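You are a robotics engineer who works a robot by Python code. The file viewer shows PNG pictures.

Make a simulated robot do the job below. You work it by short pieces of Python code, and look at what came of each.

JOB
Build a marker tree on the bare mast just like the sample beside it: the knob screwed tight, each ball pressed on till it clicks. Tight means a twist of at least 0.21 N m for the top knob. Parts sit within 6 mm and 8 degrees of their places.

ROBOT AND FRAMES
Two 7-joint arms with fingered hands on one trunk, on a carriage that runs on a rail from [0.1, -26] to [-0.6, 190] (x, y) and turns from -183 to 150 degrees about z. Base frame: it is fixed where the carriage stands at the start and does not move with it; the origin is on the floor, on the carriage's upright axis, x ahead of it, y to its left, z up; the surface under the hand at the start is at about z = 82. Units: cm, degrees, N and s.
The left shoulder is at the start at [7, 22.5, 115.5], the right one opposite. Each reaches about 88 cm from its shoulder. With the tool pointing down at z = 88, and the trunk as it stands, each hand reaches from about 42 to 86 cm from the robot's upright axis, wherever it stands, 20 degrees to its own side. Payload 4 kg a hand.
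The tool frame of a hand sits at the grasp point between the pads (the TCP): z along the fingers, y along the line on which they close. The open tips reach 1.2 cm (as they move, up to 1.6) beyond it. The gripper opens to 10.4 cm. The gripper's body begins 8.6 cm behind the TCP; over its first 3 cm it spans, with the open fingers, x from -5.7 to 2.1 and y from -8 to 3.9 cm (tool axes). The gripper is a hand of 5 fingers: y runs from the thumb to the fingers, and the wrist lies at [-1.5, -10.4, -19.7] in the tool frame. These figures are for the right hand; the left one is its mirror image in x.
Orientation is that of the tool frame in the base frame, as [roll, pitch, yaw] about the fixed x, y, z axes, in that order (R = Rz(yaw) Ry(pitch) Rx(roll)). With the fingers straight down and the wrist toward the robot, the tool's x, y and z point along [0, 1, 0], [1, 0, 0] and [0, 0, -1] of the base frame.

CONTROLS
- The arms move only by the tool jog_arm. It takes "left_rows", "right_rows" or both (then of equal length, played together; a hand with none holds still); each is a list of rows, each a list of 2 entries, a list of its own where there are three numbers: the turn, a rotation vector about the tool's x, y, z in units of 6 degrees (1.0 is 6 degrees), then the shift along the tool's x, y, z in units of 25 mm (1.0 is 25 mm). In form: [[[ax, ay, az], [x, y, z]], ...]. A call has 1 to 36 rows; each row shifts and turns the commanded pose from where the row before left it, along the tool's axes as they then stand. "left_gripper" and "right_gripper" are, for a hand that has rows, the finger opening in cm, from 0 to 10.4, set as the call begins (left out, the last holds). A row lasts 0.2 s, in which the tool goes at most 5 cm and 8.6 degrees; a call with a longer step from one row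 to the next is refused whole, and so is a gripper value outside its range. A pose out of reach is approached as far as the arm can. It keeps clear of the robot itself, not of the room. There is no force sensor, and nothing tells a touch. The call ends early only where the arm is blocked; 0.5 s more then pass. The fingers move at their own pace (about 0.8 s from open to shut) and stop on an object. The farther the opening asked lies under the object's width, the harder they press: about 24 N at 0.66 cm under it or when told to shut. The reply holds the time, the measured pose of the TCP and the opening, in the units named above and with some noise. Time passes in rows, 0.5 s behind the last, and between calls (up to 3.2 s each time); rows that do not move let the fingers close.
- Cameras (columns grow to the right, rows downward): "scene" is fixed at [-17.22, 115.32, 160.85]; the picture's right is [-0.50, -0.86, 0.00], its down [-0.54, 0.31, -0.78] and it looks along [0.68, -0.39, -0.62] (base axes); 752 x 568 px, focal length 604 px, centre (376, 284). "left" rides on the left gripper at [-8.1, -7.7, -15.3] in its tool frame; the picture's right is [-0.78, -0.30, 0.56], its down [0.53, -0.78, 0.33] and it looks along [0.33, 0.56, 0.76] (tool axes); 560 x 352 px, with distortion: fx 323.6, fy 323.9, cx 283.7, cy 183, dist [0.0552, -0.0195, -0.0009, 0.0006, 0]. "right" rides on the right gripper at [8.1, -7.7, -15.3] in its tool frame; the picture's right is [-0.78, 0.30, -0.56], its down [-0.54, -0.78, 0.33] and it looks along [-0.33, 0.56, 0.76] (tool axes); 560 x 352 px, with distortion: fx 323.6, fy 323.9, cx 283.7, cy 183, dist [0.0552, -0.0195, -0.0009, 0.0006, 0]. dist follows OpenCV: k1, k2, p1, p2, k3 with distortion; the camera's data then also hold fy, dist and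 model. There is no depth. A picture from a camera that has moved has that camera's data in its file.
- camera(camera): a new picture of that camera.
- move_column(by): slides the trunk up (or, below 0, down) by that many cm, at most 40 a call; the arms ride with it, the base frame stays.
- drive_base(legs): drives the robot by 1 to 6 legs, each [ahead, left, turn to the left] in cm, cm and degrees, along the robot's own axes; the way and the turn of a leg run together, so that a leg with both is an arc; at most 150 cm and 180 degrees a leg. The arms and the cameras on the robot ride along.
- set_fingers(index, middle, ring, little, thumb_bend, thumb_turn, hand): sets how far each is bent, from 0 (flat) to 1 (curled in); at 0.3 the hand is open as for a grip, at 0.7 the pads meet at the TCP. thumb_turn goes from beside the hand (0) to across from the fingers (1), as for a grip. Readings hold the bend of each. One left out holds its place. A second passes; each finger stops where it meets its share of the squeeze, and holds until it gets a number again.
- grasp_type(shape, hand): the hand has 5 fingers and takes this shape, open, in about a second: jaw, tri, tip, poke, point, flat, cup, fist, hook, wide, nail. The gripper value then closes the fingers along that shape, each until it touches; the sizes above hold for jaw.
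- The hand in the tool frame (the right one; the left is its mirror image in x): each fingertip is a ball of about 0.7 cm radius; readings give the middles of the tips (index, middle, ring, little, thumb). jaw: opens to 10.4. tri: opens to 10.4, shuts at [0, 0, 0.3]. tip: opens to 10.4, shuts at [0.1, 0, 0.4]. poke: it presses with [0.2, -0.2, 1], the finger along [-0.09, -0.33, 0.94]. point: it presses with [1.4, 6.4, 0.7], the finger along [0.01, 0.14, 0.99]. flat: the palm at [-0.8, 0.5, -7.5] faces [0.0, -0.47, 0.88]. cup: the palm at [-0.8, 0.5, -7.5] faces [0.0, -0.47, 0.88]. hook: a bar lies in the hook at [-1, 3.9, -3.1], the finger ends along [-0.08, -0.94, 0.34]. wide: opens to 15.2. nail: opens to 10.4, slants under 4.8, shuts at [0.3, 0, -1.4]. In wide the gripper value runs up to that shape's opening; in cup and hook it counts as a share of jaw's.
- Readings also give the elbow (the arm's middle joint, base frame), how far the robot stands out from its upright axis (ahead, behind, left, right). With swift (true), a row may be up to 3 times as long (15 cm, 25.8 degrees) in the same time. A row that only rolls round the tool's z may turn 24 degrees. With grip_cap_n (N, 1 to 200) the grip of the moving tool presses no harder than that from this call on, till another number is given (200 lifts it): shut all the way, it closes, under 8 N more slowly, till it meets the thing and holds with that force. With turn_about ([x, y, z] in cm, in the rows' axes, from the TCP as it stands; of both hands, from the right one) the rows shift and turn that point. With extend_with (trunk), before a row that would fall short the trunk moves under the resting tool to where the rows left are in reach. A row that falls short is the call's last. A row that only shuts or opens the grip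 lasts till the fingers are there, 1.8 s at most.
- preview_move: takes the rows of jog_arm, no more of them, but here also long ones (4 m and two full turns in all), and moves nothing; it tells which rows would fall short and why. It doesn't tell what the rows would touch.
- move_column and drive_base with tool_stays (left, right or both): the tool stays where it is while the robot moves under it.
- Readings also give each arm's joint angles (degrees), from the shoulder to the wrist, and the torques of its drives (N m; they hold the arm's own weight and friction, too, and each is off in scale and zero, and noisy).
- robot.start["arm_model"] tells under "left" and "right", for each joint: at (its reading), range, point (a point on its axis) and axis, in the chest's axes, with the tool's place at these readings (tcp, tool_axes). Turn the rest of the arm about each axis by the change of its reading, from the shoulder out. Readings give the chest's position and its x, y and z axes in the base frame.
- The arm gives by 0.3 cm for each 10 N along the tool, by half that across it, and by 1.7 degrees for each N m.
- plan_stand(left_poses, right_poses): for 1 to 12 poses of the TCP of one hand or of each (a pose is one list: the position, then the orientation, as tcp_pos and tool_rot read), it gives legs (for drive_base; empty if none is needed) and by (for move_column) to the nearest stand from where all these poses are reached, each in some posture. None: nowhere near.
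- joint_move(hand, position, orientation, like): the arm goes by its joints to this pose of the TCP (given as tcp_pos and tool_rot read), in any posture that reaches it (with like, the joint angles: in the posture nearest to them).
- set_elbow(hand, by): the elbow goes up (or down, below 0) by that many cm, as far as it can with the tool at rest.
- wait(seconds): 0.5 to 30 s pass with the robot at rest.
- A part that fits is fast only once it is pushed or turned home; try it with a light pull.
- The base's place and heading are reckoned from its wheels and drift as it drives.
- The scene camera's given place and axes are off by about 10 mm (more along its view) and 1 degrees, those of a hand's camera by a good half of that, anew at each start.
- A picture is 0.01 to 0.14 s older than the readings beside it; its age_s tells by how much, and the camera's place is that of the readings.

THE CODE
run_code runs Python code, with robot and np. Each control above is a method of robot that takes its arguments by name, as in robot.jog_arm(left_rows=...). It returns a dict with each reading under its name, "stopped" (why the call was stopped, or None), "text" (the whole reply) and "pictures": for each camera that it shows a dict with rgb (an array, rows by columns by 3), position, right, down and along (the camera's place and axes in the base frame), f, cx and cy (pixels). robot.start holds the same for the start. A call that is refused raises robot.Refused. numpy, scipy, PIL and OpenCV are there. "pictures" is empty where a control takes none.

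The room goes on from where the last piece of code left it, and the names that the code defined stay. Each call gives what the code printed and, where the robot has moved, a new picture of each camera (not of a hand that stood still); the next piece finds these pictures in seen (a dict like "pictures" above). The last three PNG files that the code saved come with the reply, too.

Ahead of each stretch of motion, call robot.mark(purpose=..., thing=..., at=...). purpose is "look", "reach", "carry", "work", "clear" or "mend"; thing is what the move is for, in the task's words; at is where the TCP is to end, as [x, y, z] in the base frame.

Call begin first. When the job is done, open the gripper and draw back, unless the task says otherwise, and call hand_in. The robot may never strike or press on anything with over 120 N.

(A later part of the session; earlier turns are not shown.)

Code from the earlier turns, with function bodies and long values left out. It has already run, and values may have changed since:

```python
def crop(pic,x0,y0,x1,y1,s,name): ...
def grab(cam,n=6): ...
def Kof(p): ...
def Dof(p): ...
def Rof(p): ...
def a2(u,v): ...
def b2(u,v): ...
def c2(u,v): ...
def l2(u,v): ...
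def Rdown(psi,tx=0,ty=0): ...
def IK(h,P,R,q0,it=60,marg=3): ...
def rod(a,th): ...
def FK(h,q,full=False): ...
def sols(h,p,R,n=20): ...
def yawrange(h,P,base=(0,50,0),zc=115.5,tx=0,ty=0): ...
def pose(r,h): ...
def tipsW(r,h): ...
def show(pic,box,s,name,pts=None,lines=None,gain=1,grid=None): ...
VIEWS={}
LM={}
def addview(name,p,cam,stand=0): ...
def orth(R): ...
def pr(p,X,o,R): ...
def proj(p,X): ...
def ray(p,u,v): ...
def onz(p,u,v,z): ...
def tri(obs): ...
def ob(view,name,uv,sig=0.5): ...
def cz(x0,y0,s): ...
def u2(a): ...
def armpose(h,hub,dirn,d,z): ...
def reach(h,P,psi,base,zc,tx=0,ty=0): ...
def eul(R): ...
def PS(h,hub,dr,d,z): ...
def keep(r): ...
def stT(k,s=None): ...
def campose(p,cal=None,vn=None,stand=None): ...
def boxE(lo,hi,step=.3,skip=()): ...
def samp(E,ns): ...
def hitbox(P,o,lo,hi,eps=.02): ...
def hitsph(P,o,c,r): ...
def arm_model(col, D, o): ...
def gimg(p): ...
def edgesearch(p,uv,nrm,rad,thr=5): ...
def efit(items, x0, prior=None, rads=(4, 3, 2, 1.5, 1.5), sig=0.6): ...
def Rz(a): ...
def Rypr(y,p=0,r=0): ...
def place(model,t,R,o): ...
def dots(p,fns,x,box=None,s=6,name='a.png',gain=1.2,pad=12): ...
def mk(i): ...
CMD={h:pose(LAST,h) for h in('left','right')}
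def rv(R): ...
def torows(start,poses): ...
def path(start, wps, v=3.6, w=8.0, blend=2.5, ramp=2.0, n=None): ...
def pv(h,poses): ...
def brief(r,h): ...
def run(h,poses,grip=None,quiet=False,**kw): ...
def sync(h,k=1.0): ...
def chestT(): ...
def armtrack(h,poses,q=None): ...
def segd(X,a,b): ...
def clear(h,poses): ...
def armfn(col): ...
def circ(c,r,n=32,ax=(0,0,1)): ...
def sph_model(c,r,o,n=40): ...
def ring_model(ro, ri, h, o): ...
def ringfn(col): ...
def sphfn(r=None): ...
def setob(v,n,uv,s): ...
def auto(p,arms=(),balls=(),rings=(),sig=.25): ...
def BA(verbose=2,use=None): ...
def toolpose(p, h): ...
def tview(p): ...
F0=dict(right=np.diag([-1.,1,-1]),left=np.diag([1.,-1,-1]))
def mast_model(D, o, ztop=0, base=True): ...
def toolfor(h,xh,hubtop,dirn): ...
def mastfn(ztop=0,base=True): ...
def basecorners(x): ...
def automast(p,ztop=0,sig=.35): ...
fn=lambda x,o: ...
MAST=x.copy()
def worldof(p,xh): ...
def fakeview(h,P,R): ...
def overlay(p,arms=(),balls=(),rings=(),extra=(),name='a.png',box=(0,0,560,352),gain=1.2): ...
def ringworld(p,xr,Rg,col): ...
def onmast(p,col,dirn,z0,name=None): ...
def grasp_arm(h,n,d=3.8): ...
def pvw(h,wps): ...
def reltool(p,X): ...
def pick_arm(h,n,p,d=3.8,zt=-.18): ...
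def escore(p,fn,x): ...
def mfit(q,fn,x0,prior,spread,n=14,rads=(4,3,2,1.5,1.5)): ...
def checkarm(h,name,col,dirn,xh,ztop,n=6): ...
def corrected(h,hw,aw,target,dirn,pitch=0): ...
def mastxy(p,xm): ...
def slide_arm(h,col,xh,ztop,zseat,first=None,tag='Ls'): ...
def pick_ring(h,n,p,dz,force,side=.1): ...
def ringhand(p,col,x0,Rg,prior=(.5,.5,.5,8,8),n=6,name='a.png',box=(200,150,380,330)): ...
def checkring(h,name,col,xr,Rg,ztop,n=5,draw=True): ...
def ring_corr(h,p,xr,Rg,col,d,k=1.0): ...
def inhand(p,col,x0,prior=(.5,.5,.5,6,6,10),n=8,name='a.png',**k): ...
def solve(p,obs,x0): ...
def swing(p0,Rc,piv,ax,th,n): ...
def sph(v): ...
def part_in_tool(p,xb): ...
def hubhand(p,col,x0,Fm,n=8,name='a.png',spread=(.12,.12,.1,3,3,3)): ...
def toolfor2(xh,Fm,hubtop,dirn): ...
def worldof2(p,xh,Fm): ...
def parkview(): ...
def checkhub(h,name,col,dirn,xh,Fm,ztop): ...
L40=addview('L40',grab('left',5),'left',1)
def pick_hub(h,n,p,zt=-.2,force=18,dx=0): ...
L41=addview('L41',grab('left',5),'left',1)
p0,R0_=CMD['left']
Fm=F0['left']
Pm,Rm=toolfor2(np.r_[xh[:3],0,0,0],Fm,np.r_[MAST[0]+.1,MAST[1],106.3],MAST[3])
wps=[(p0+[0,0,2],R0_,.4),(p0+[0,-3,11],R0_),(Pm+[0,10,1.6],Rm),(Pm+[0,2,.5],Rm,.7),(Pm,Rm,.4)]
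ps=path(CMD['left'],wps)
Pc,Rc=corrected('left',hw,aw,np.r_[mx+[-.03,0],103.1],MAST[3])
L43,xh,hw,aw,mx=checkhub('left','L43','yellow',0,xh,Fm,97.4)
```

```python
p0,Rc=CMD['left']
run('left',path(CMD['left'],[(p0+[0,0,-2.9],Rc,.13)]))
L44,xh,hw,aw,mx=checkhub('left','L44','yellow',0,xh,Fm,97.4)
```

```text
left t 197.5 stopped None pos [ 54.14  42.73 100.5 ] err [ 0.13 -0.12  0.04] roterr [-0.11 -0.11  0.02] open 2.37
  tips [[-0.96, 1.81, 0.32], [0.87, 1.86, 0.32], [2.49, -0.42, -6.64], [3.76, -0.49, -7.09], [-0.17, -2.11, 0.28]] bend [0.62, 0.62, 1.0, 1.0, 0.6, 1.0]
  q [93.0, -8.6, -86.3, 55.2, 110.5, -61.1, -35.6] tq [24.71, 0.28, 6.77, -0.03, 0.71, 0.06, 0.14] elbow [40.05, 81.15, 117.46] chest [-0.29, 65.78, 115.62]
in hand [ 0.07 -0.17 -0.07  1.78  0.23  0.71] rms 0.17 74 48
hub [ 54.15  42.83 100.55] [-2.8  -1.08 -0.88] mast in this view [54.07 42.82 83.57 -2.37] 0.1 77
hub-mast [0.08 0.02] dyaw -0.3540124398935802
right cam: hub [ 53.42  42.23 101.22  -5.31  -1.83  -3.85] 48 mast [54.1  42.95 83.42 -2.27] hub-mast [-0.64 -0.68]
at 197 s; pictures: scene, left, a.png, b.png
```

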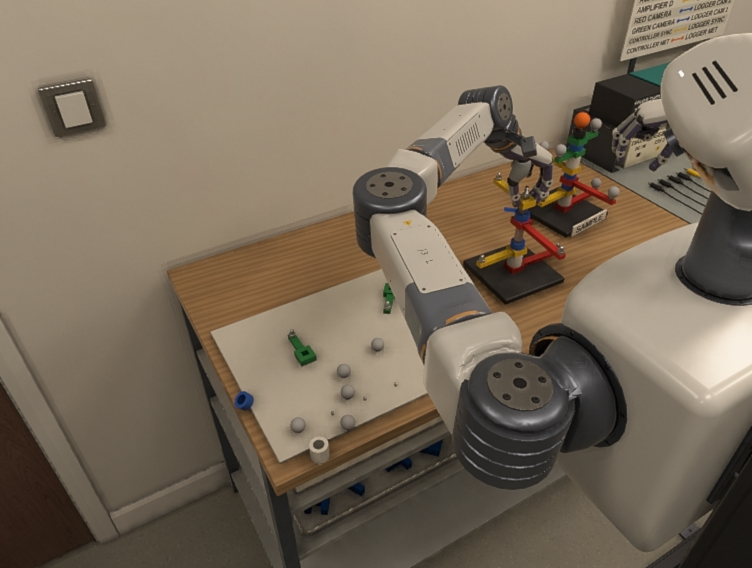

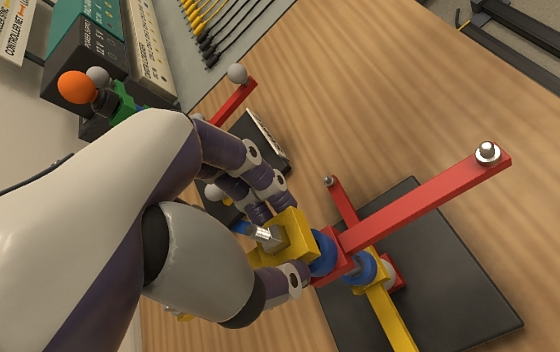

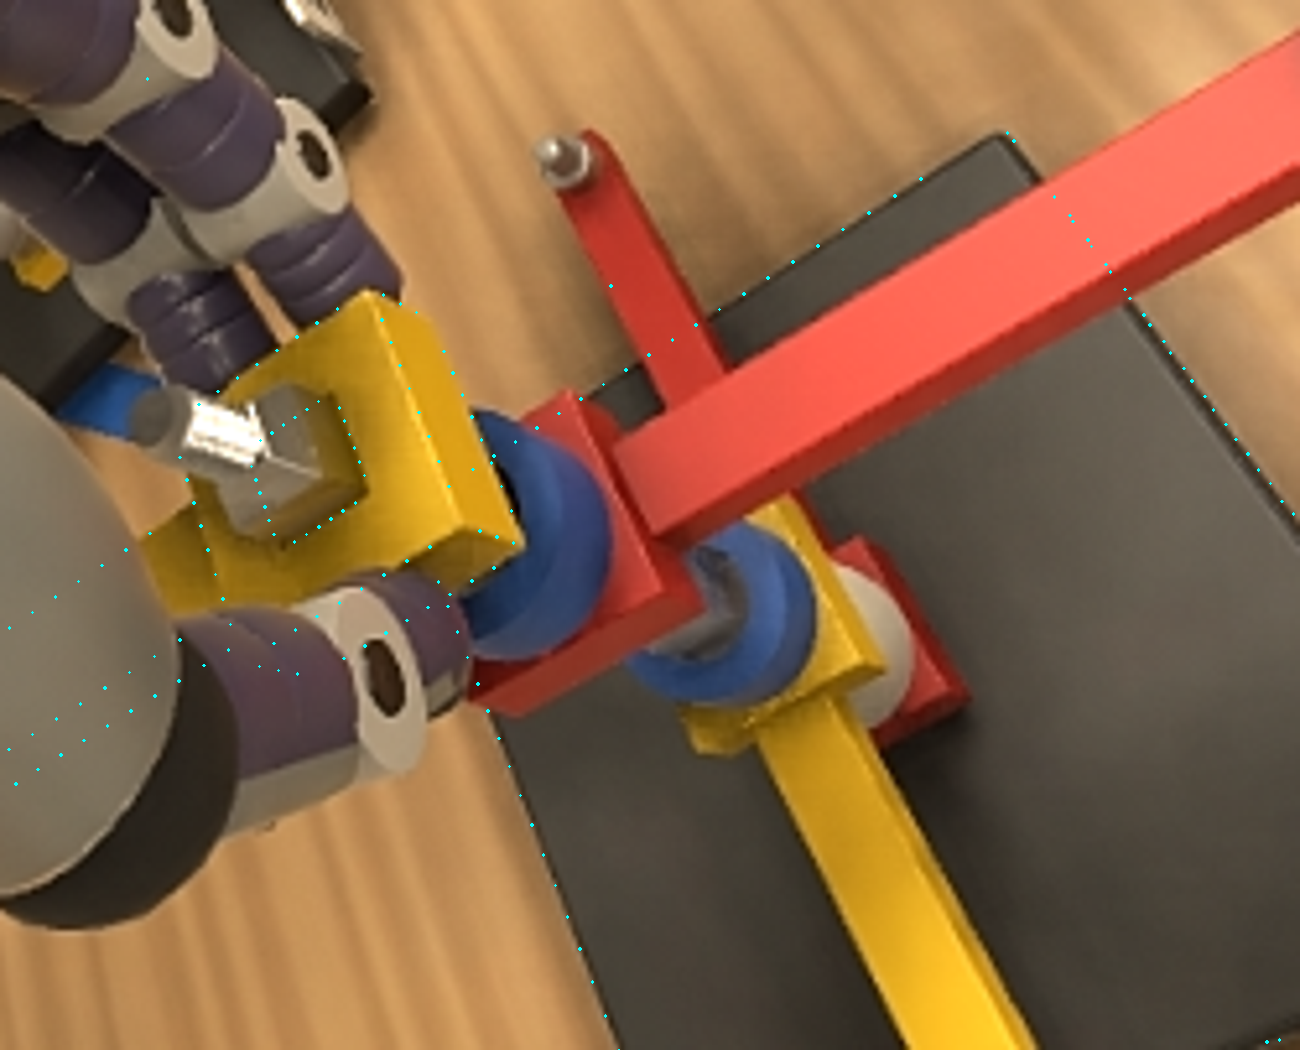

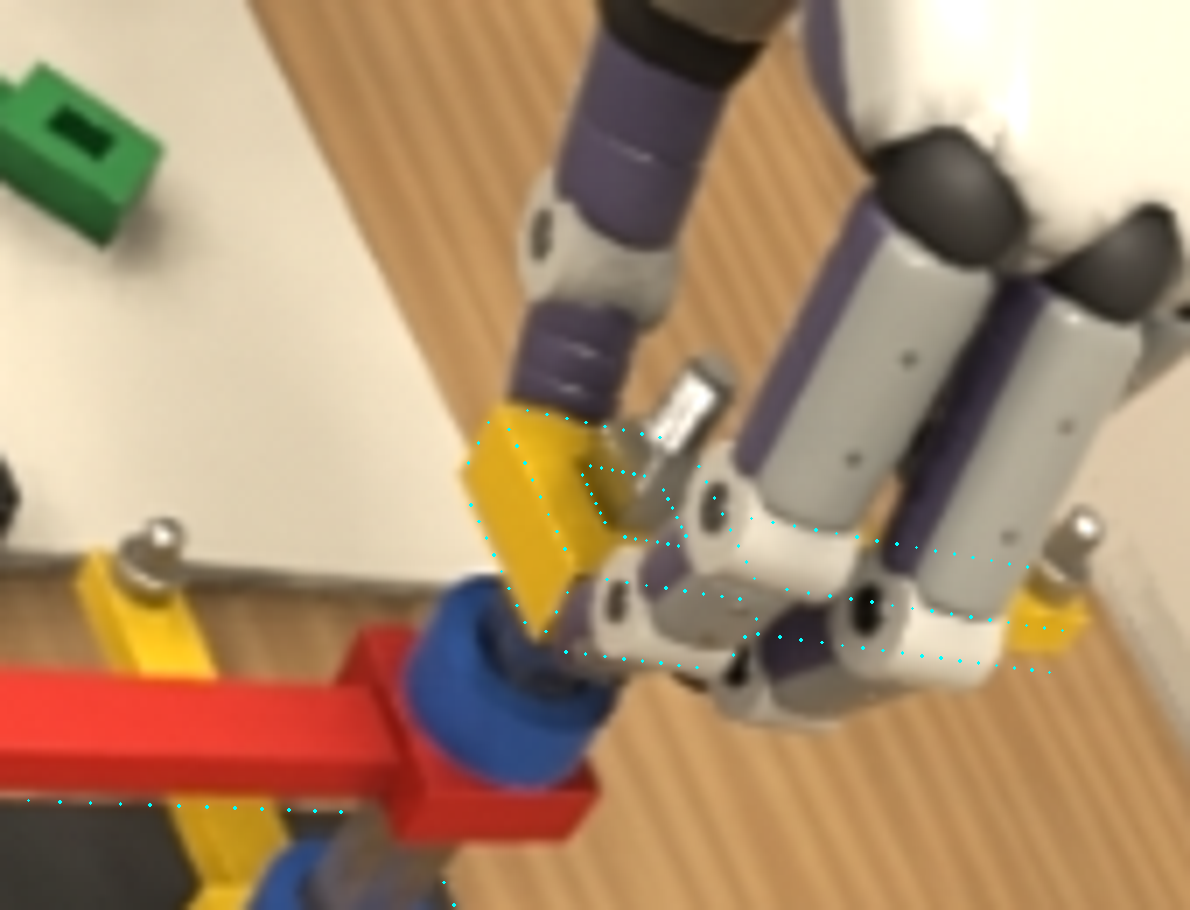

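```python
p0,Rc=CMD['left']
run('left',path(CMD['left'],[(p0+[.08,-.05,-1.3],Rc,.2),(np.r_[p0[:2]+[.1,-.05],96.9],Rc,.15)]))
L45=addview('L45',grab('left',5),'left',1);xh=hubhand(L45,'yellow',xh,Fm);print(worldof2(L45,xh,Fm))
q=parkview();show(q,(100,0,360,200),4,'b.png',gain=1.3)
```

```text
left t 199.3 stopped None pos [54.13 42.68 96.78] err [ 0.02 -0.12 -0.12] roterr [-0.01 -0.12  0.02] open 2.37
  tips [[-0.96, 1.81, 0.32], [0.87, 1.86, 0.32], [2.49, -0.42, -6.64], [3.76, -0.49, -7.09], [-0.17, -2.11, 0.28]] bend [0.62, 0.62, 1.0, 1.0, 0.6, 1.0]
  q [89.3, -8.5, -87.4, 55.4, 108.3, -58.8, -36.6] tq [25.61, 0.23, 7.7, -0.25, 0.46, 0.99, 0.05] elbow [40.0, 81.28, 115.41] chest [-0.33, 65.81, 115.62]
in hand [ 0.05 -0.17 -0.04  1.81 -0.48  1.38] rms 0.12 66 45
(array([54.24, 42.71, 96.9 ]), array([-2.67, -1.84, -0.15]))
at 199 s; pictures: scene, left, a.png, b.png
```

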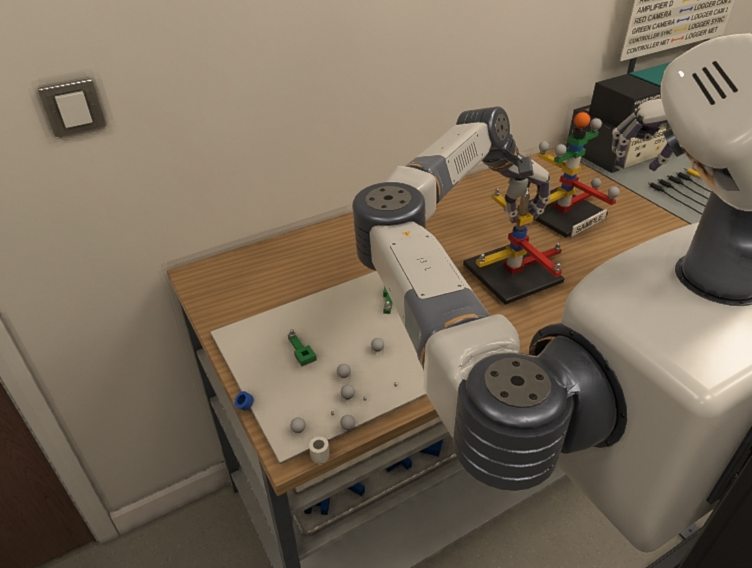

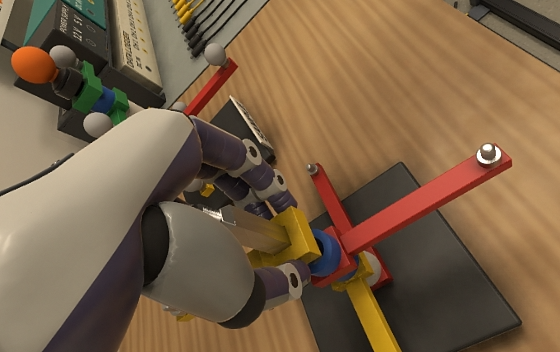

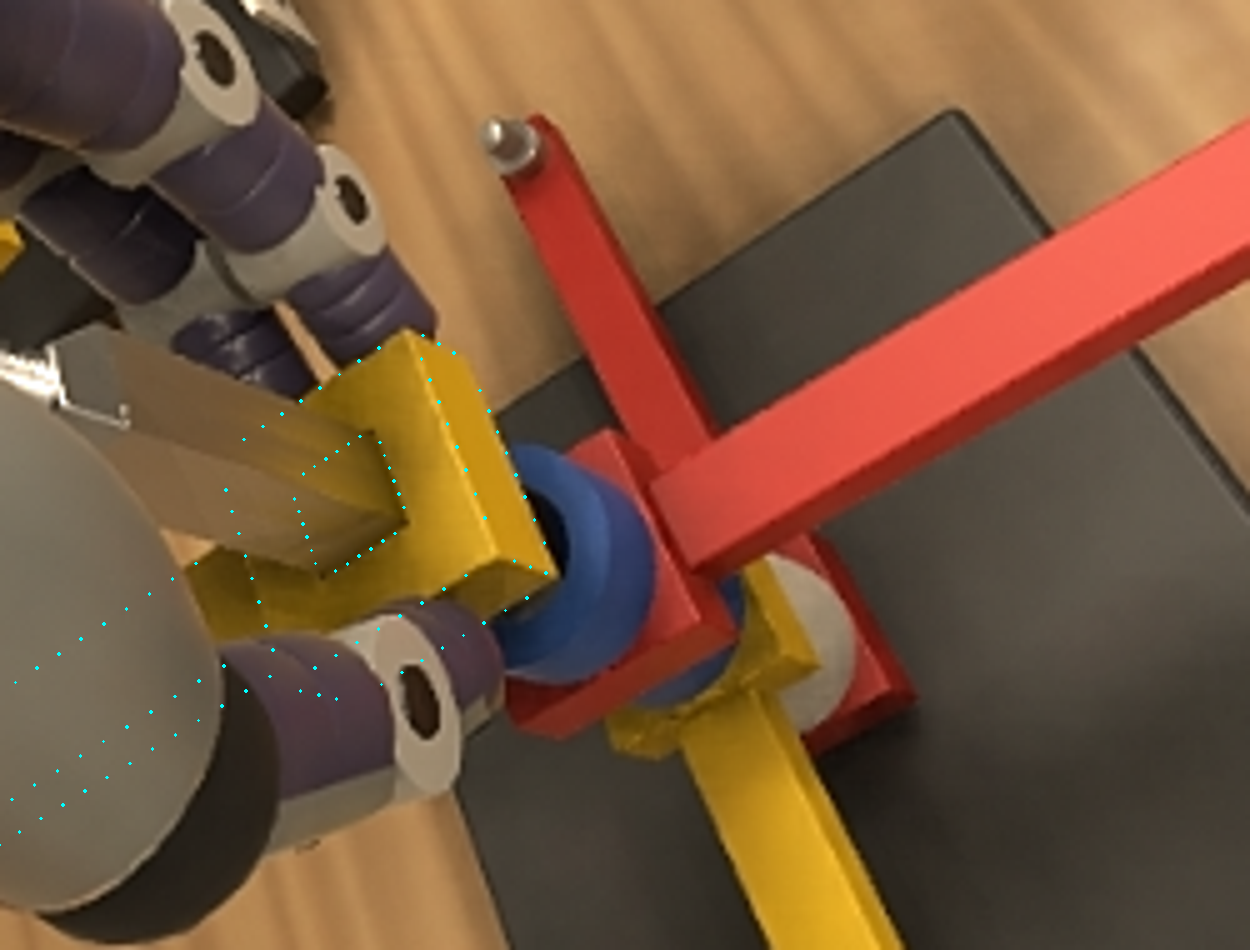

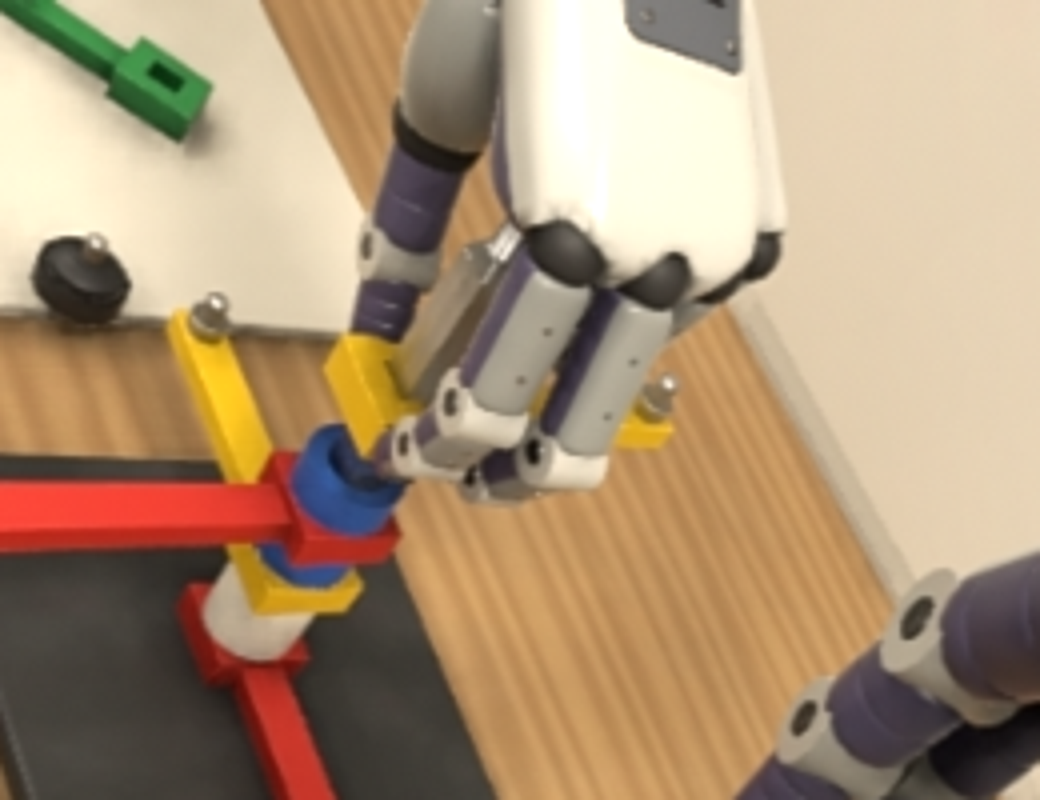

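```python
p0,Rc=CMD['left']
Rw=Rdown(-88,-2,-8)
Ph=LM['w2']+[0,0,4.0]
wps=[(p0+[0,0,9],Rc,.6),(p0+[-2,9,10.5],Rc),(Ph+[3,-10,10],Rw),(Ph+[0,-1,2.5],Rw,.8),(Ph,Rw,.5)]
ps=path(CMD['left'],wps);print(len(ps));clear('left',ps)
pvw('left',wps+[(Ph-[0,0,4.7],Rw)])
tr=armtrack('left',ps)
for t in tr[::4]:print(np.round(t[0]),t[1],np.round(t[2][3],1))
assert all(t[1] for t in tr)
robot.mark(purpose='clear',thing='second yellow arm',at=list(np.round(p0+[0,0,9],1)))
run('left',[CMD['left']],grip=4.5,quiet=True)
robot.mark(purpose='reach',thing='second white spacer',at=list(np.round(LM['w2']-[0,0,.6],1)))
run('left',ps)
L46=addview('L46',grab('left',5),'left',1)
overlay(L46,rings=['w2'],balls=['ball4','ball3'],name='a.png')
q=parkview();show(q,(100,0,360,200),4,'b.png',gain=1.3)
```

```text
26
arm axis clearance {'mast': np.float64(17.7), 's_top': np.float64(38.9), 's_gL': np.float64(35.9)} allok True q end [ 74.  87. -88. 117. 123. -67. -68.] elbow [ 10.07 122.19 114.69]
every row is in reach
left fingertips at the last pose, as now bent (base frame): [[33.5, 95.1, 84.0], [35.3, 95.2, 83.7], [37.7, 97.7, 90.2], [39.0, 97.9, 90.6], [34.2, 99.0, 83.7]]
[ 90.  -9. -87.  55. 109. -60. -37.] True [ 40.   81.3 115.7]
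[ 97.  -9. -83.  54. 112. -66. -35.] True [ 39.7  81.3 119.8]
[ 98.  14. -83.  82. 112. -65. -27.] True [ 39.8  94.7 120.2]
[ 94.  37. -82. 105. 114. -64. -25.] True [ 34.8 107.4 117.7]
[ 89.  61. -81. 118. 119. -67. -33.] True [ 24.7 117.2 115.5]
[ 82.  80. -83. 121. 123. -69. -51.] True [ 14.1 121.5 114.7]
[ 75.  87. -88. 117. 123. -67. -67.] True [ 10.  122.2 114.7]
left t 206.5 stopped None pos [34.46 96.99 88.76] err [ 0.14 -0.   -0.08] roterr [-0.   0.  -0.1] open 4.52
  tips [[-0.93, 3.01, 0.42], [0.8, 2.89, 0.37], [2.5, -0.61, -5.59], [3.59, -0.82, -6.18], [-0.04, -3.13, 0.27]] bend [0.53, 0.53, 0.95, 0.96, 0.53, 1.0]
  q [73.1, 87.4, -86.7, 116.8, 123.0, -66.9, -67.7] tq [9.24, 2.7, 7.42, -0.03, 0.72, 0.3, 0.05] elbow [10.05, 122.1, 114.66] chest [-0.14, 65.73, 115.44]
at 207 s; pictures: scene, left, a.png, b.png
```

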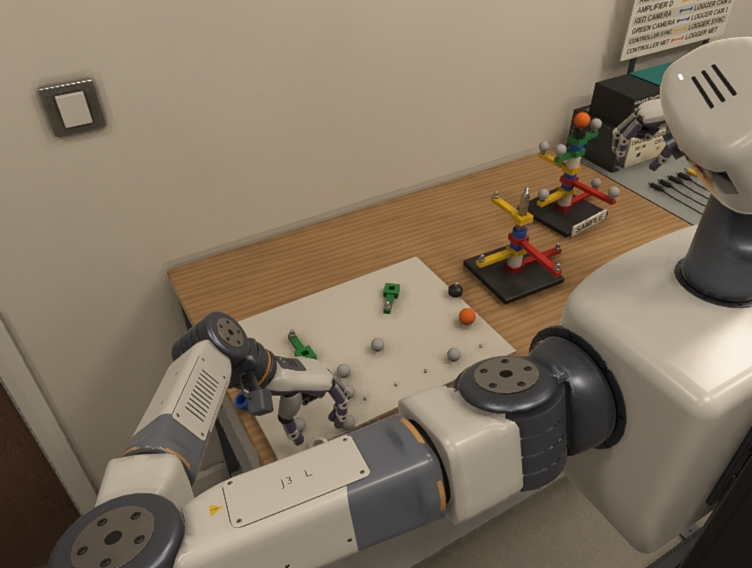

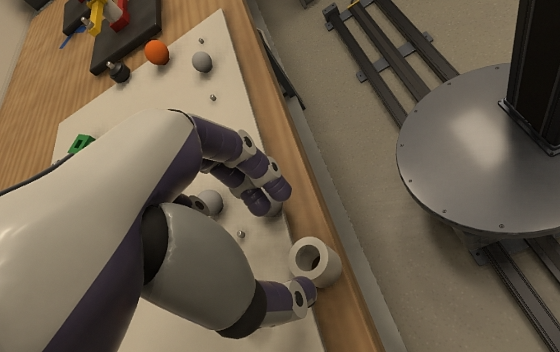

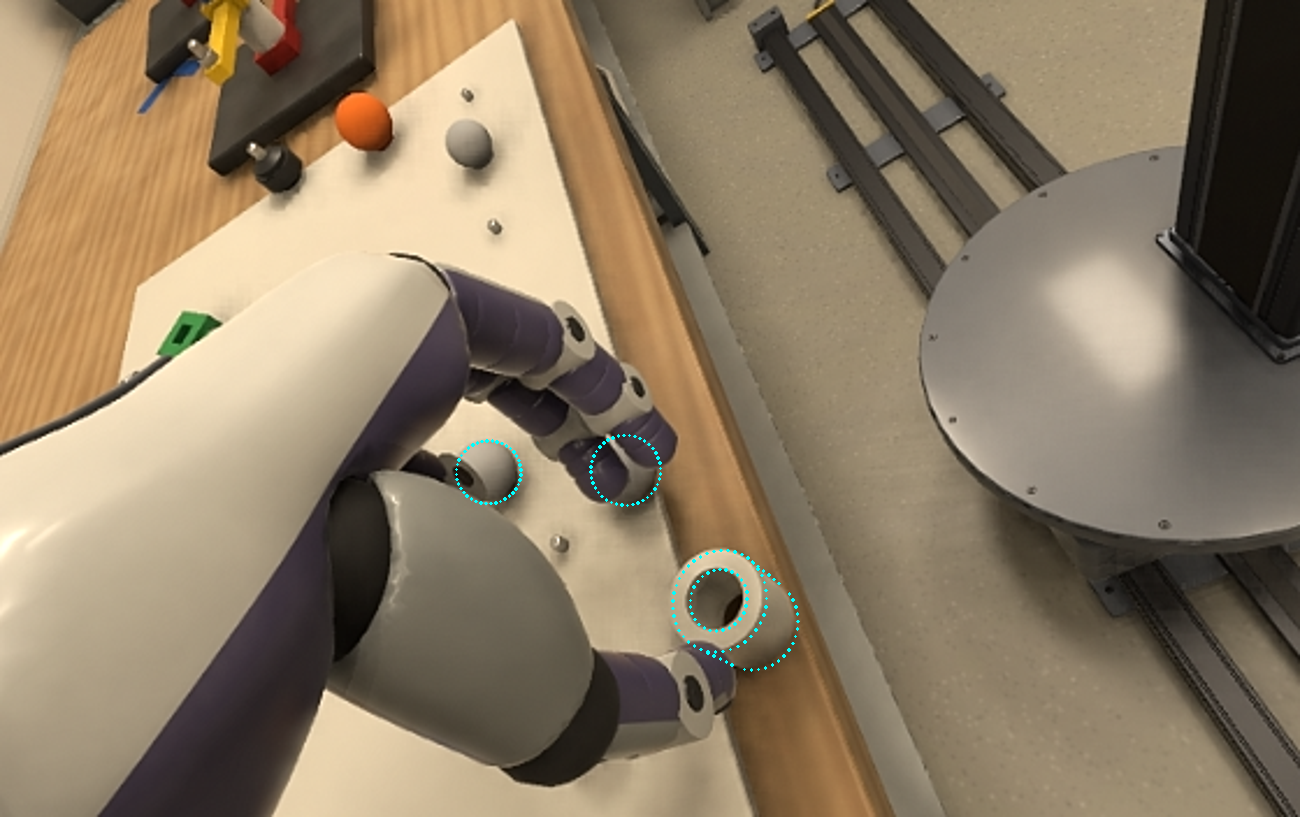

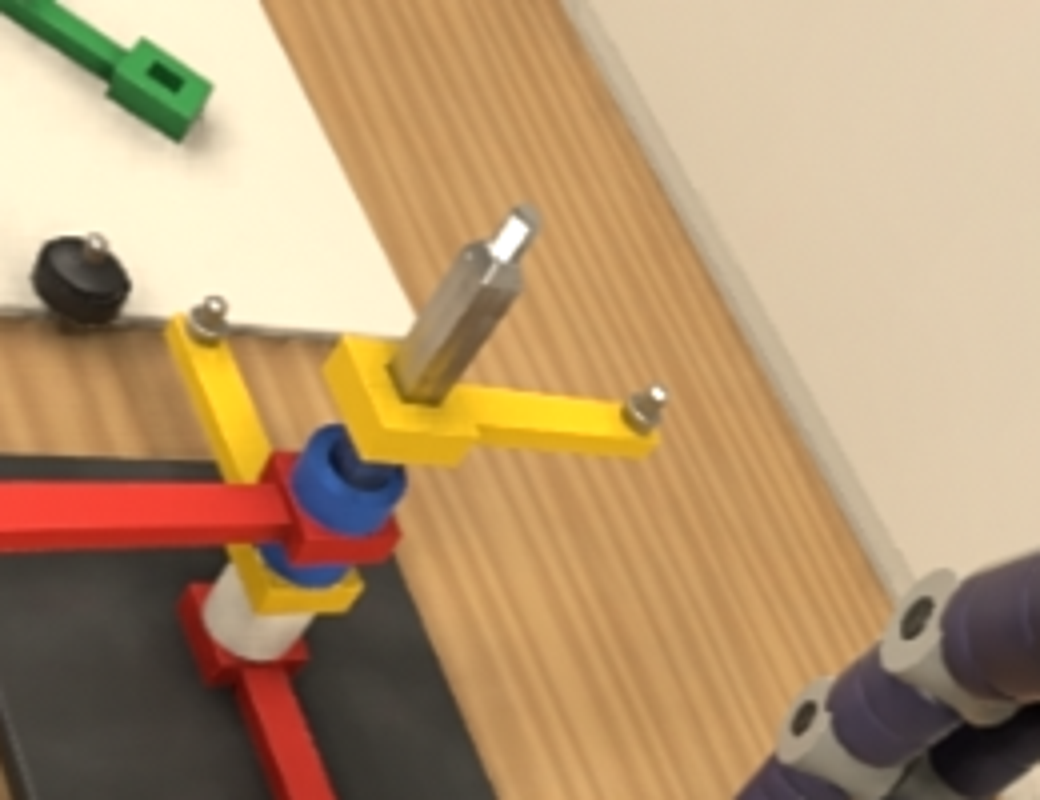

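```python
auto(L46,rings=['w2'],balls=['ball6','orange'])
for n in ['L40','L33']: auto(VIEWS[n],balls=['ball6'])
BA(0);print(LM['w2'],LM['ball6'],LM['orange'])
pick_ring('left','w2',L46,-0.65,12,side=-.03)
L47=addview('L47',grab('left',5),'left',1)
Rg=Rw.T@Rz(-88)
xr=ringhand(L47,'white',np.r_[Rw.T@[0,0,.65],0,0],Rg)
print(ringworld(L47,xr,Rg,'white'))
```

```text
L46 [('ball6', 0.16, 44.0, 1.19), ('orange', 0.16, 44.0, 1.58), ('w2', 0.14, 92.0)]
L40 [('ball6', 0.18, 44.0, 1.19)]
L33 [('ball6', 0.11, 14.0, 1.15)]
[34.32 96.98 84.85] [39.99 68.05 83.94] [46.36 60.5  84.48]
move [-0.02  0.16 -4.64] to [34.3  97.15 84.2 ]
left t 208.0 stopped None pos [34.38 97.13 83.95] err [ 0.08 -0.02 -0.25] roterr [-0.   0.  -0.1] open 4.52
  tips [[-0.93, 3.01, 0.42], [0.8, 2.89, 0.37], [2.5, -0.61, -5.59], [3.59, -0.82, -6.18], [-0.04, -3.13, 0.27]] bend [0.53, 0.53, 0.95, 0.96, 0.53, 1.0]
  q [68.1, 85.2, -89.5, 114.0, 121.4, -61.5, -72.4] tq [9.96, 3.66, 7.42, 0.47, 0.71, 0.25, 0.09] elbow [10.99, 121.95, 113.7] chest [-0.12, 65.73, 115.44]
left t 209.8 stopped None pos [34.38 97.12 83.99] err [ 0.08 -0.03 -0.21] roterr [-0.   0.  -0.1] open 2.07
  tips [[-0.84, 1.75, 0.44], [0.81, 1.63, 0.42], [2.53, -0.66, -5.99], [3.61, -0.79, -6.74], [0.04, -1.94, 0.26]] bend [0.62, 0.62, 0.98, 1.0, 0.62, 1.0]
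  q [68.2, 85.3, -89.5, 114.1, 121.4, -61.5, -72.4] tq [10.17, 3.36, 7.75, -0.03, 0.83, 0.08, 0.02] elbow [11.03, 122.07, 113.77] chest [-0.13, 65.72, 115.44]
ring in hand [-0.08  0.05 -0.63  1.1  -1.04] sd [0.03 0.03 0.06 0.58 0.4 ] rms 0.16 94 77 offset [0.03 0.01 0.64]
(array([34.32, 97.  , 84.85]), array([34.27, 97.06, 82.05]), array([ 0.02, -0.02,  1.  ]))
at 210 s; pictures: scene, left, a.png
```

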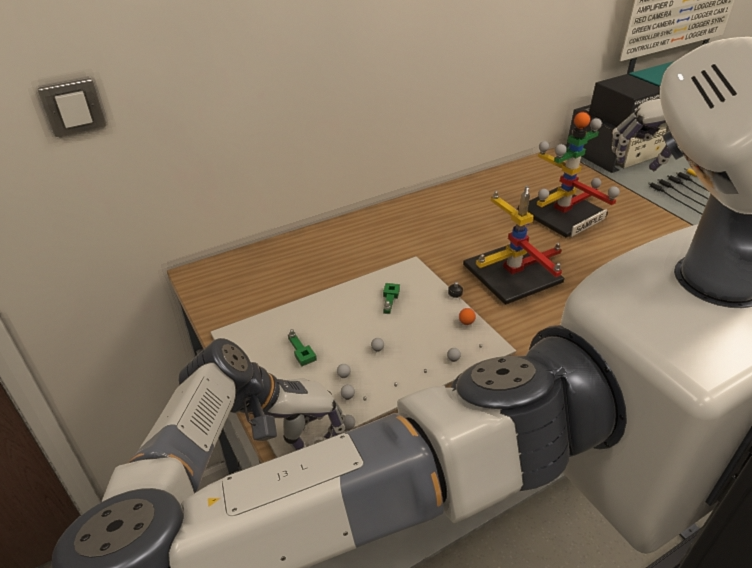

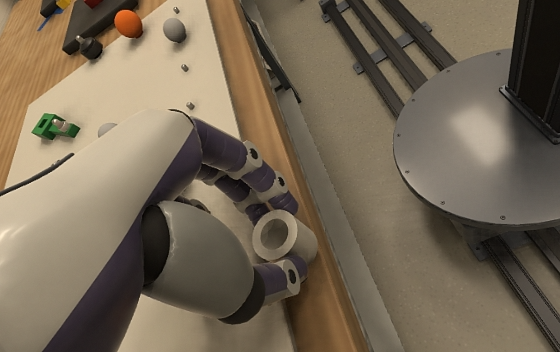

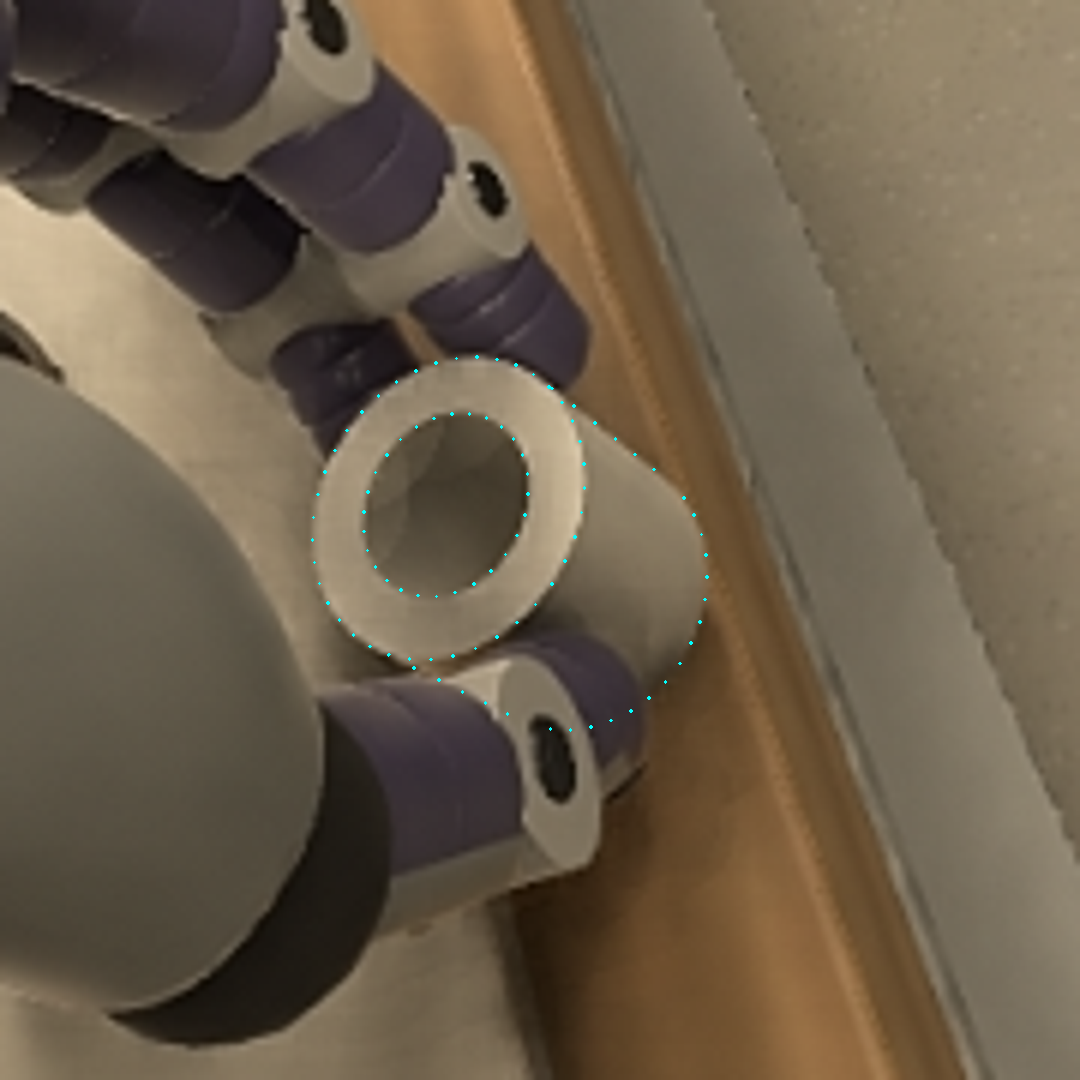

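```python
robot.mark(purpose='carry',thing='second white spacer',at=[54.1,42.9,96.6])
p0,R0_=CMD['left']
Rm=Rdown(-80,-2,-8)
off=Rm@xr[:3];print(off)
Pm=np.r_[MAST[:2]-off[:2]+[0.0,0],106.8]
wps=[(p0+[0,0,2.5],R0_,.45),(p0+[1.5,-3,12],R0_),(Pm+[-3,10,1.6],Rm),(Pm+[-.5,2,.5],Rm,.7),(Pm,Rm,.4)]
ps=path(CMD['left'],wps);clear('left',ps);pvw('left',wps+[(Pm-[0,0,10.3],Rm)])
run('left',ps)
L48,xr,top,d=checkring('left','L48','white',xr,Rg,97.0)
q=parkview();show(q,(100,0,360,200),4,'b.png',gain=1.3)
```

```text
[ 0.01 -0.03  0.64]
arm axis clearance {'mast': np.float64(25.7), 's_top': np.float64(43.0), 's_gL': np.float64(41.4)} allok True q end [ 97.  -8. -82.  54. 111. -65. -17.] elbow [ 39.92  81.55 120.02]
every row is in reach
left fingertips at the last pose, as now bent (base frame): [[53.5, 41.0, 96.2], [55.1, 41.3, 96.0], [57.2, 44.3, 102.0], [58.3, 44.7, 102.5], [53.7, 44.7, 96.1]]
left t 215.1 stopped None pos [ 54.08  42.88 106.8 ] err [-0.04 -0.03  0.  ] roterr [0.08 0.12 0.09] open 2.01
  tips [[-0.88, 1.62, 0.37], [0.81, 1.63, 0.42], [2.5, -0.47, -6.54], [3.72, -0.44, -7.07], [0.04, -1.94, 0.26]] bend [0.63, 0.63, 1.0, 1.0, 0.62, 1.0]
  q [98.1, -8.1, -83.5, 53.6, 112.5, -64.0, -17.8] tq [26.61, 1.27, 7.14, -0.97, 0.33, 1.11, 0.05] elbow [40.06, 81.56, 120.68] chest [-0.25, 65.78, 115.54]
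ring in hand [ 0.03 -0.01 -0.66 -0.02 -3.42] sd [0.03 0.03 0.06 0.48 0.45] rms 0.15 97 78 offset [-0.04  0.12  0.65]
ring top [ 54.11  42.76 107.45] bot [ 53.95  42.73 104.65] mast in this view [54.09 42.79 83.57 -2.21] 0.19 72
needed shift [0.08 0.05]
at 215 s; pictures: scene, left, a.png, b.png
```

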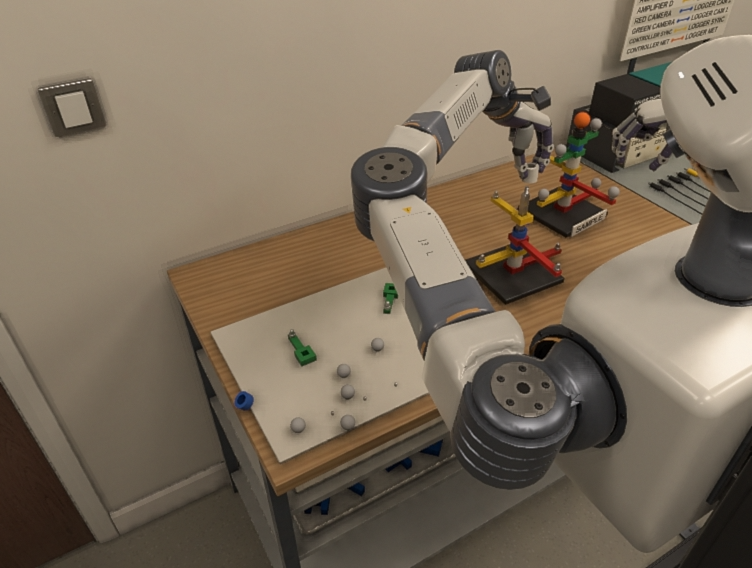

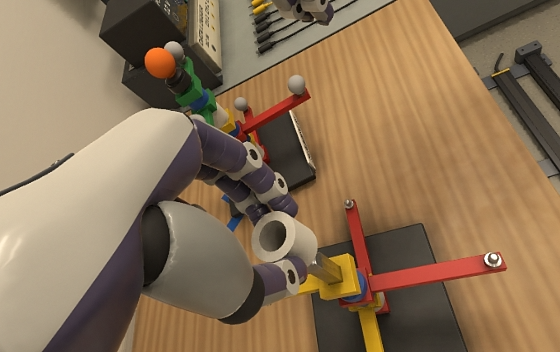

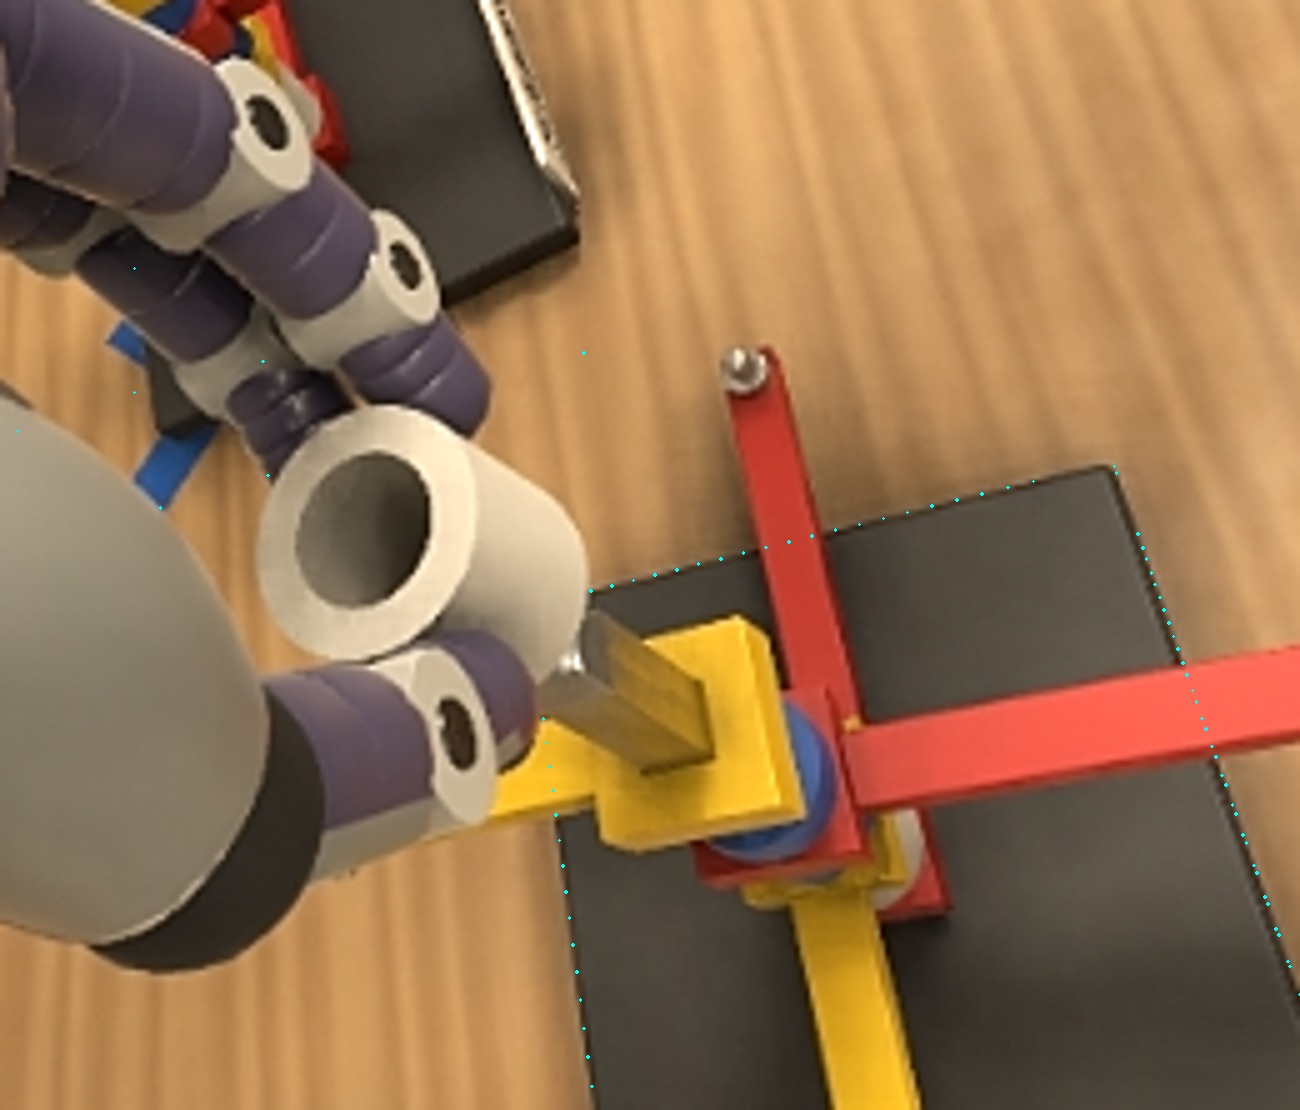

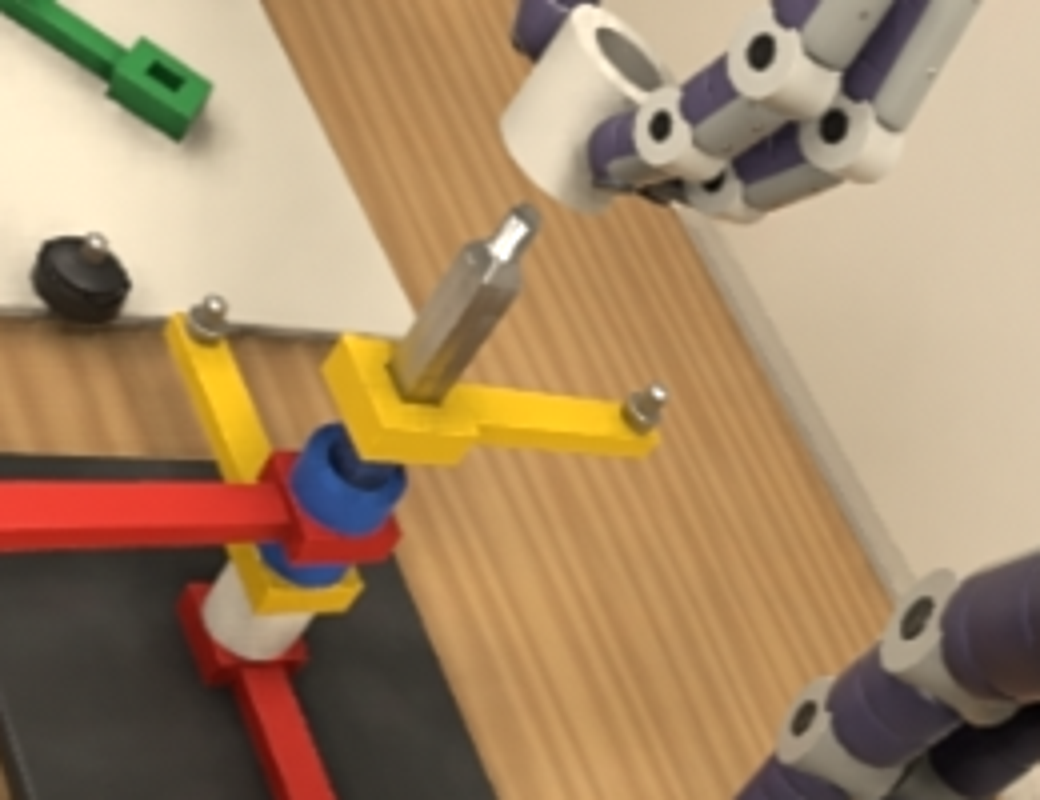

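```python
Pc,Rc=ring_corr('left',L48,xr,Rg,'white',d)
print(Pc,rv(Rc@CMD['left'][1].T))
ps=path(CMD['left'],[(Pc+[0,0,-1.2],Rc,.3),(Pc+[0,0,-2.8],Rc,.25),(Pc+[0,0,-6.2],Rc,.17)])
run('left',ps)
L49=addview('L49',grab('left',5),'left',1);xr=ringhand(L49,'white',xr,Rg);print(ringworld(L49,xr,Rg,'white'))
q=parkview();show(q,(100,0,360,200),4,'b.png',gain=1.3)
```

```text
[ 54.14  42.95 106.8 ] [ 0.72 -3.33 -0.  ]
left t 217.6 stopped None pos [ 54.12  42.95 100.59] err [-0.02  0.   -0.01] roterr [-0.31 -0.15  0.11] open 2.01
  tips [[-0.88, 1.62, 0.37], [0.81, 1.63, 0.42], [2.5, -0.47, -6.54], [3.72, -0.44, -7.07], [0.04, -1.94, 0.26]] bend [0.63, 0.63, 1.0, 1.0, 0.62, 1.0]
  q [93.9, -6.1, -88.3, 59.6, 107.8, -56.4, -16.8] tq [25.97, 0.77, 8.0, -0.84, 0.2, 1.16, 0.03] elbow [40.32, 82.55, 117.95] chest [-0.25, 65.79, 115.51]
ring in hand [ 0.04 -0.01 -0.64 -0.15 -3.64] sd [0.03 0.03 0.06 0.48 0.42] rms 0.19 93 71 offset [-0.03  0.13  0.63]
(array([ 54.15,  42.68, 101.42]), array([54.14, 42.66, 98.62]), array([0.  , 0.01, 1.  ]))
at 218 s; pictures: scene, left, a.png, b.png
```

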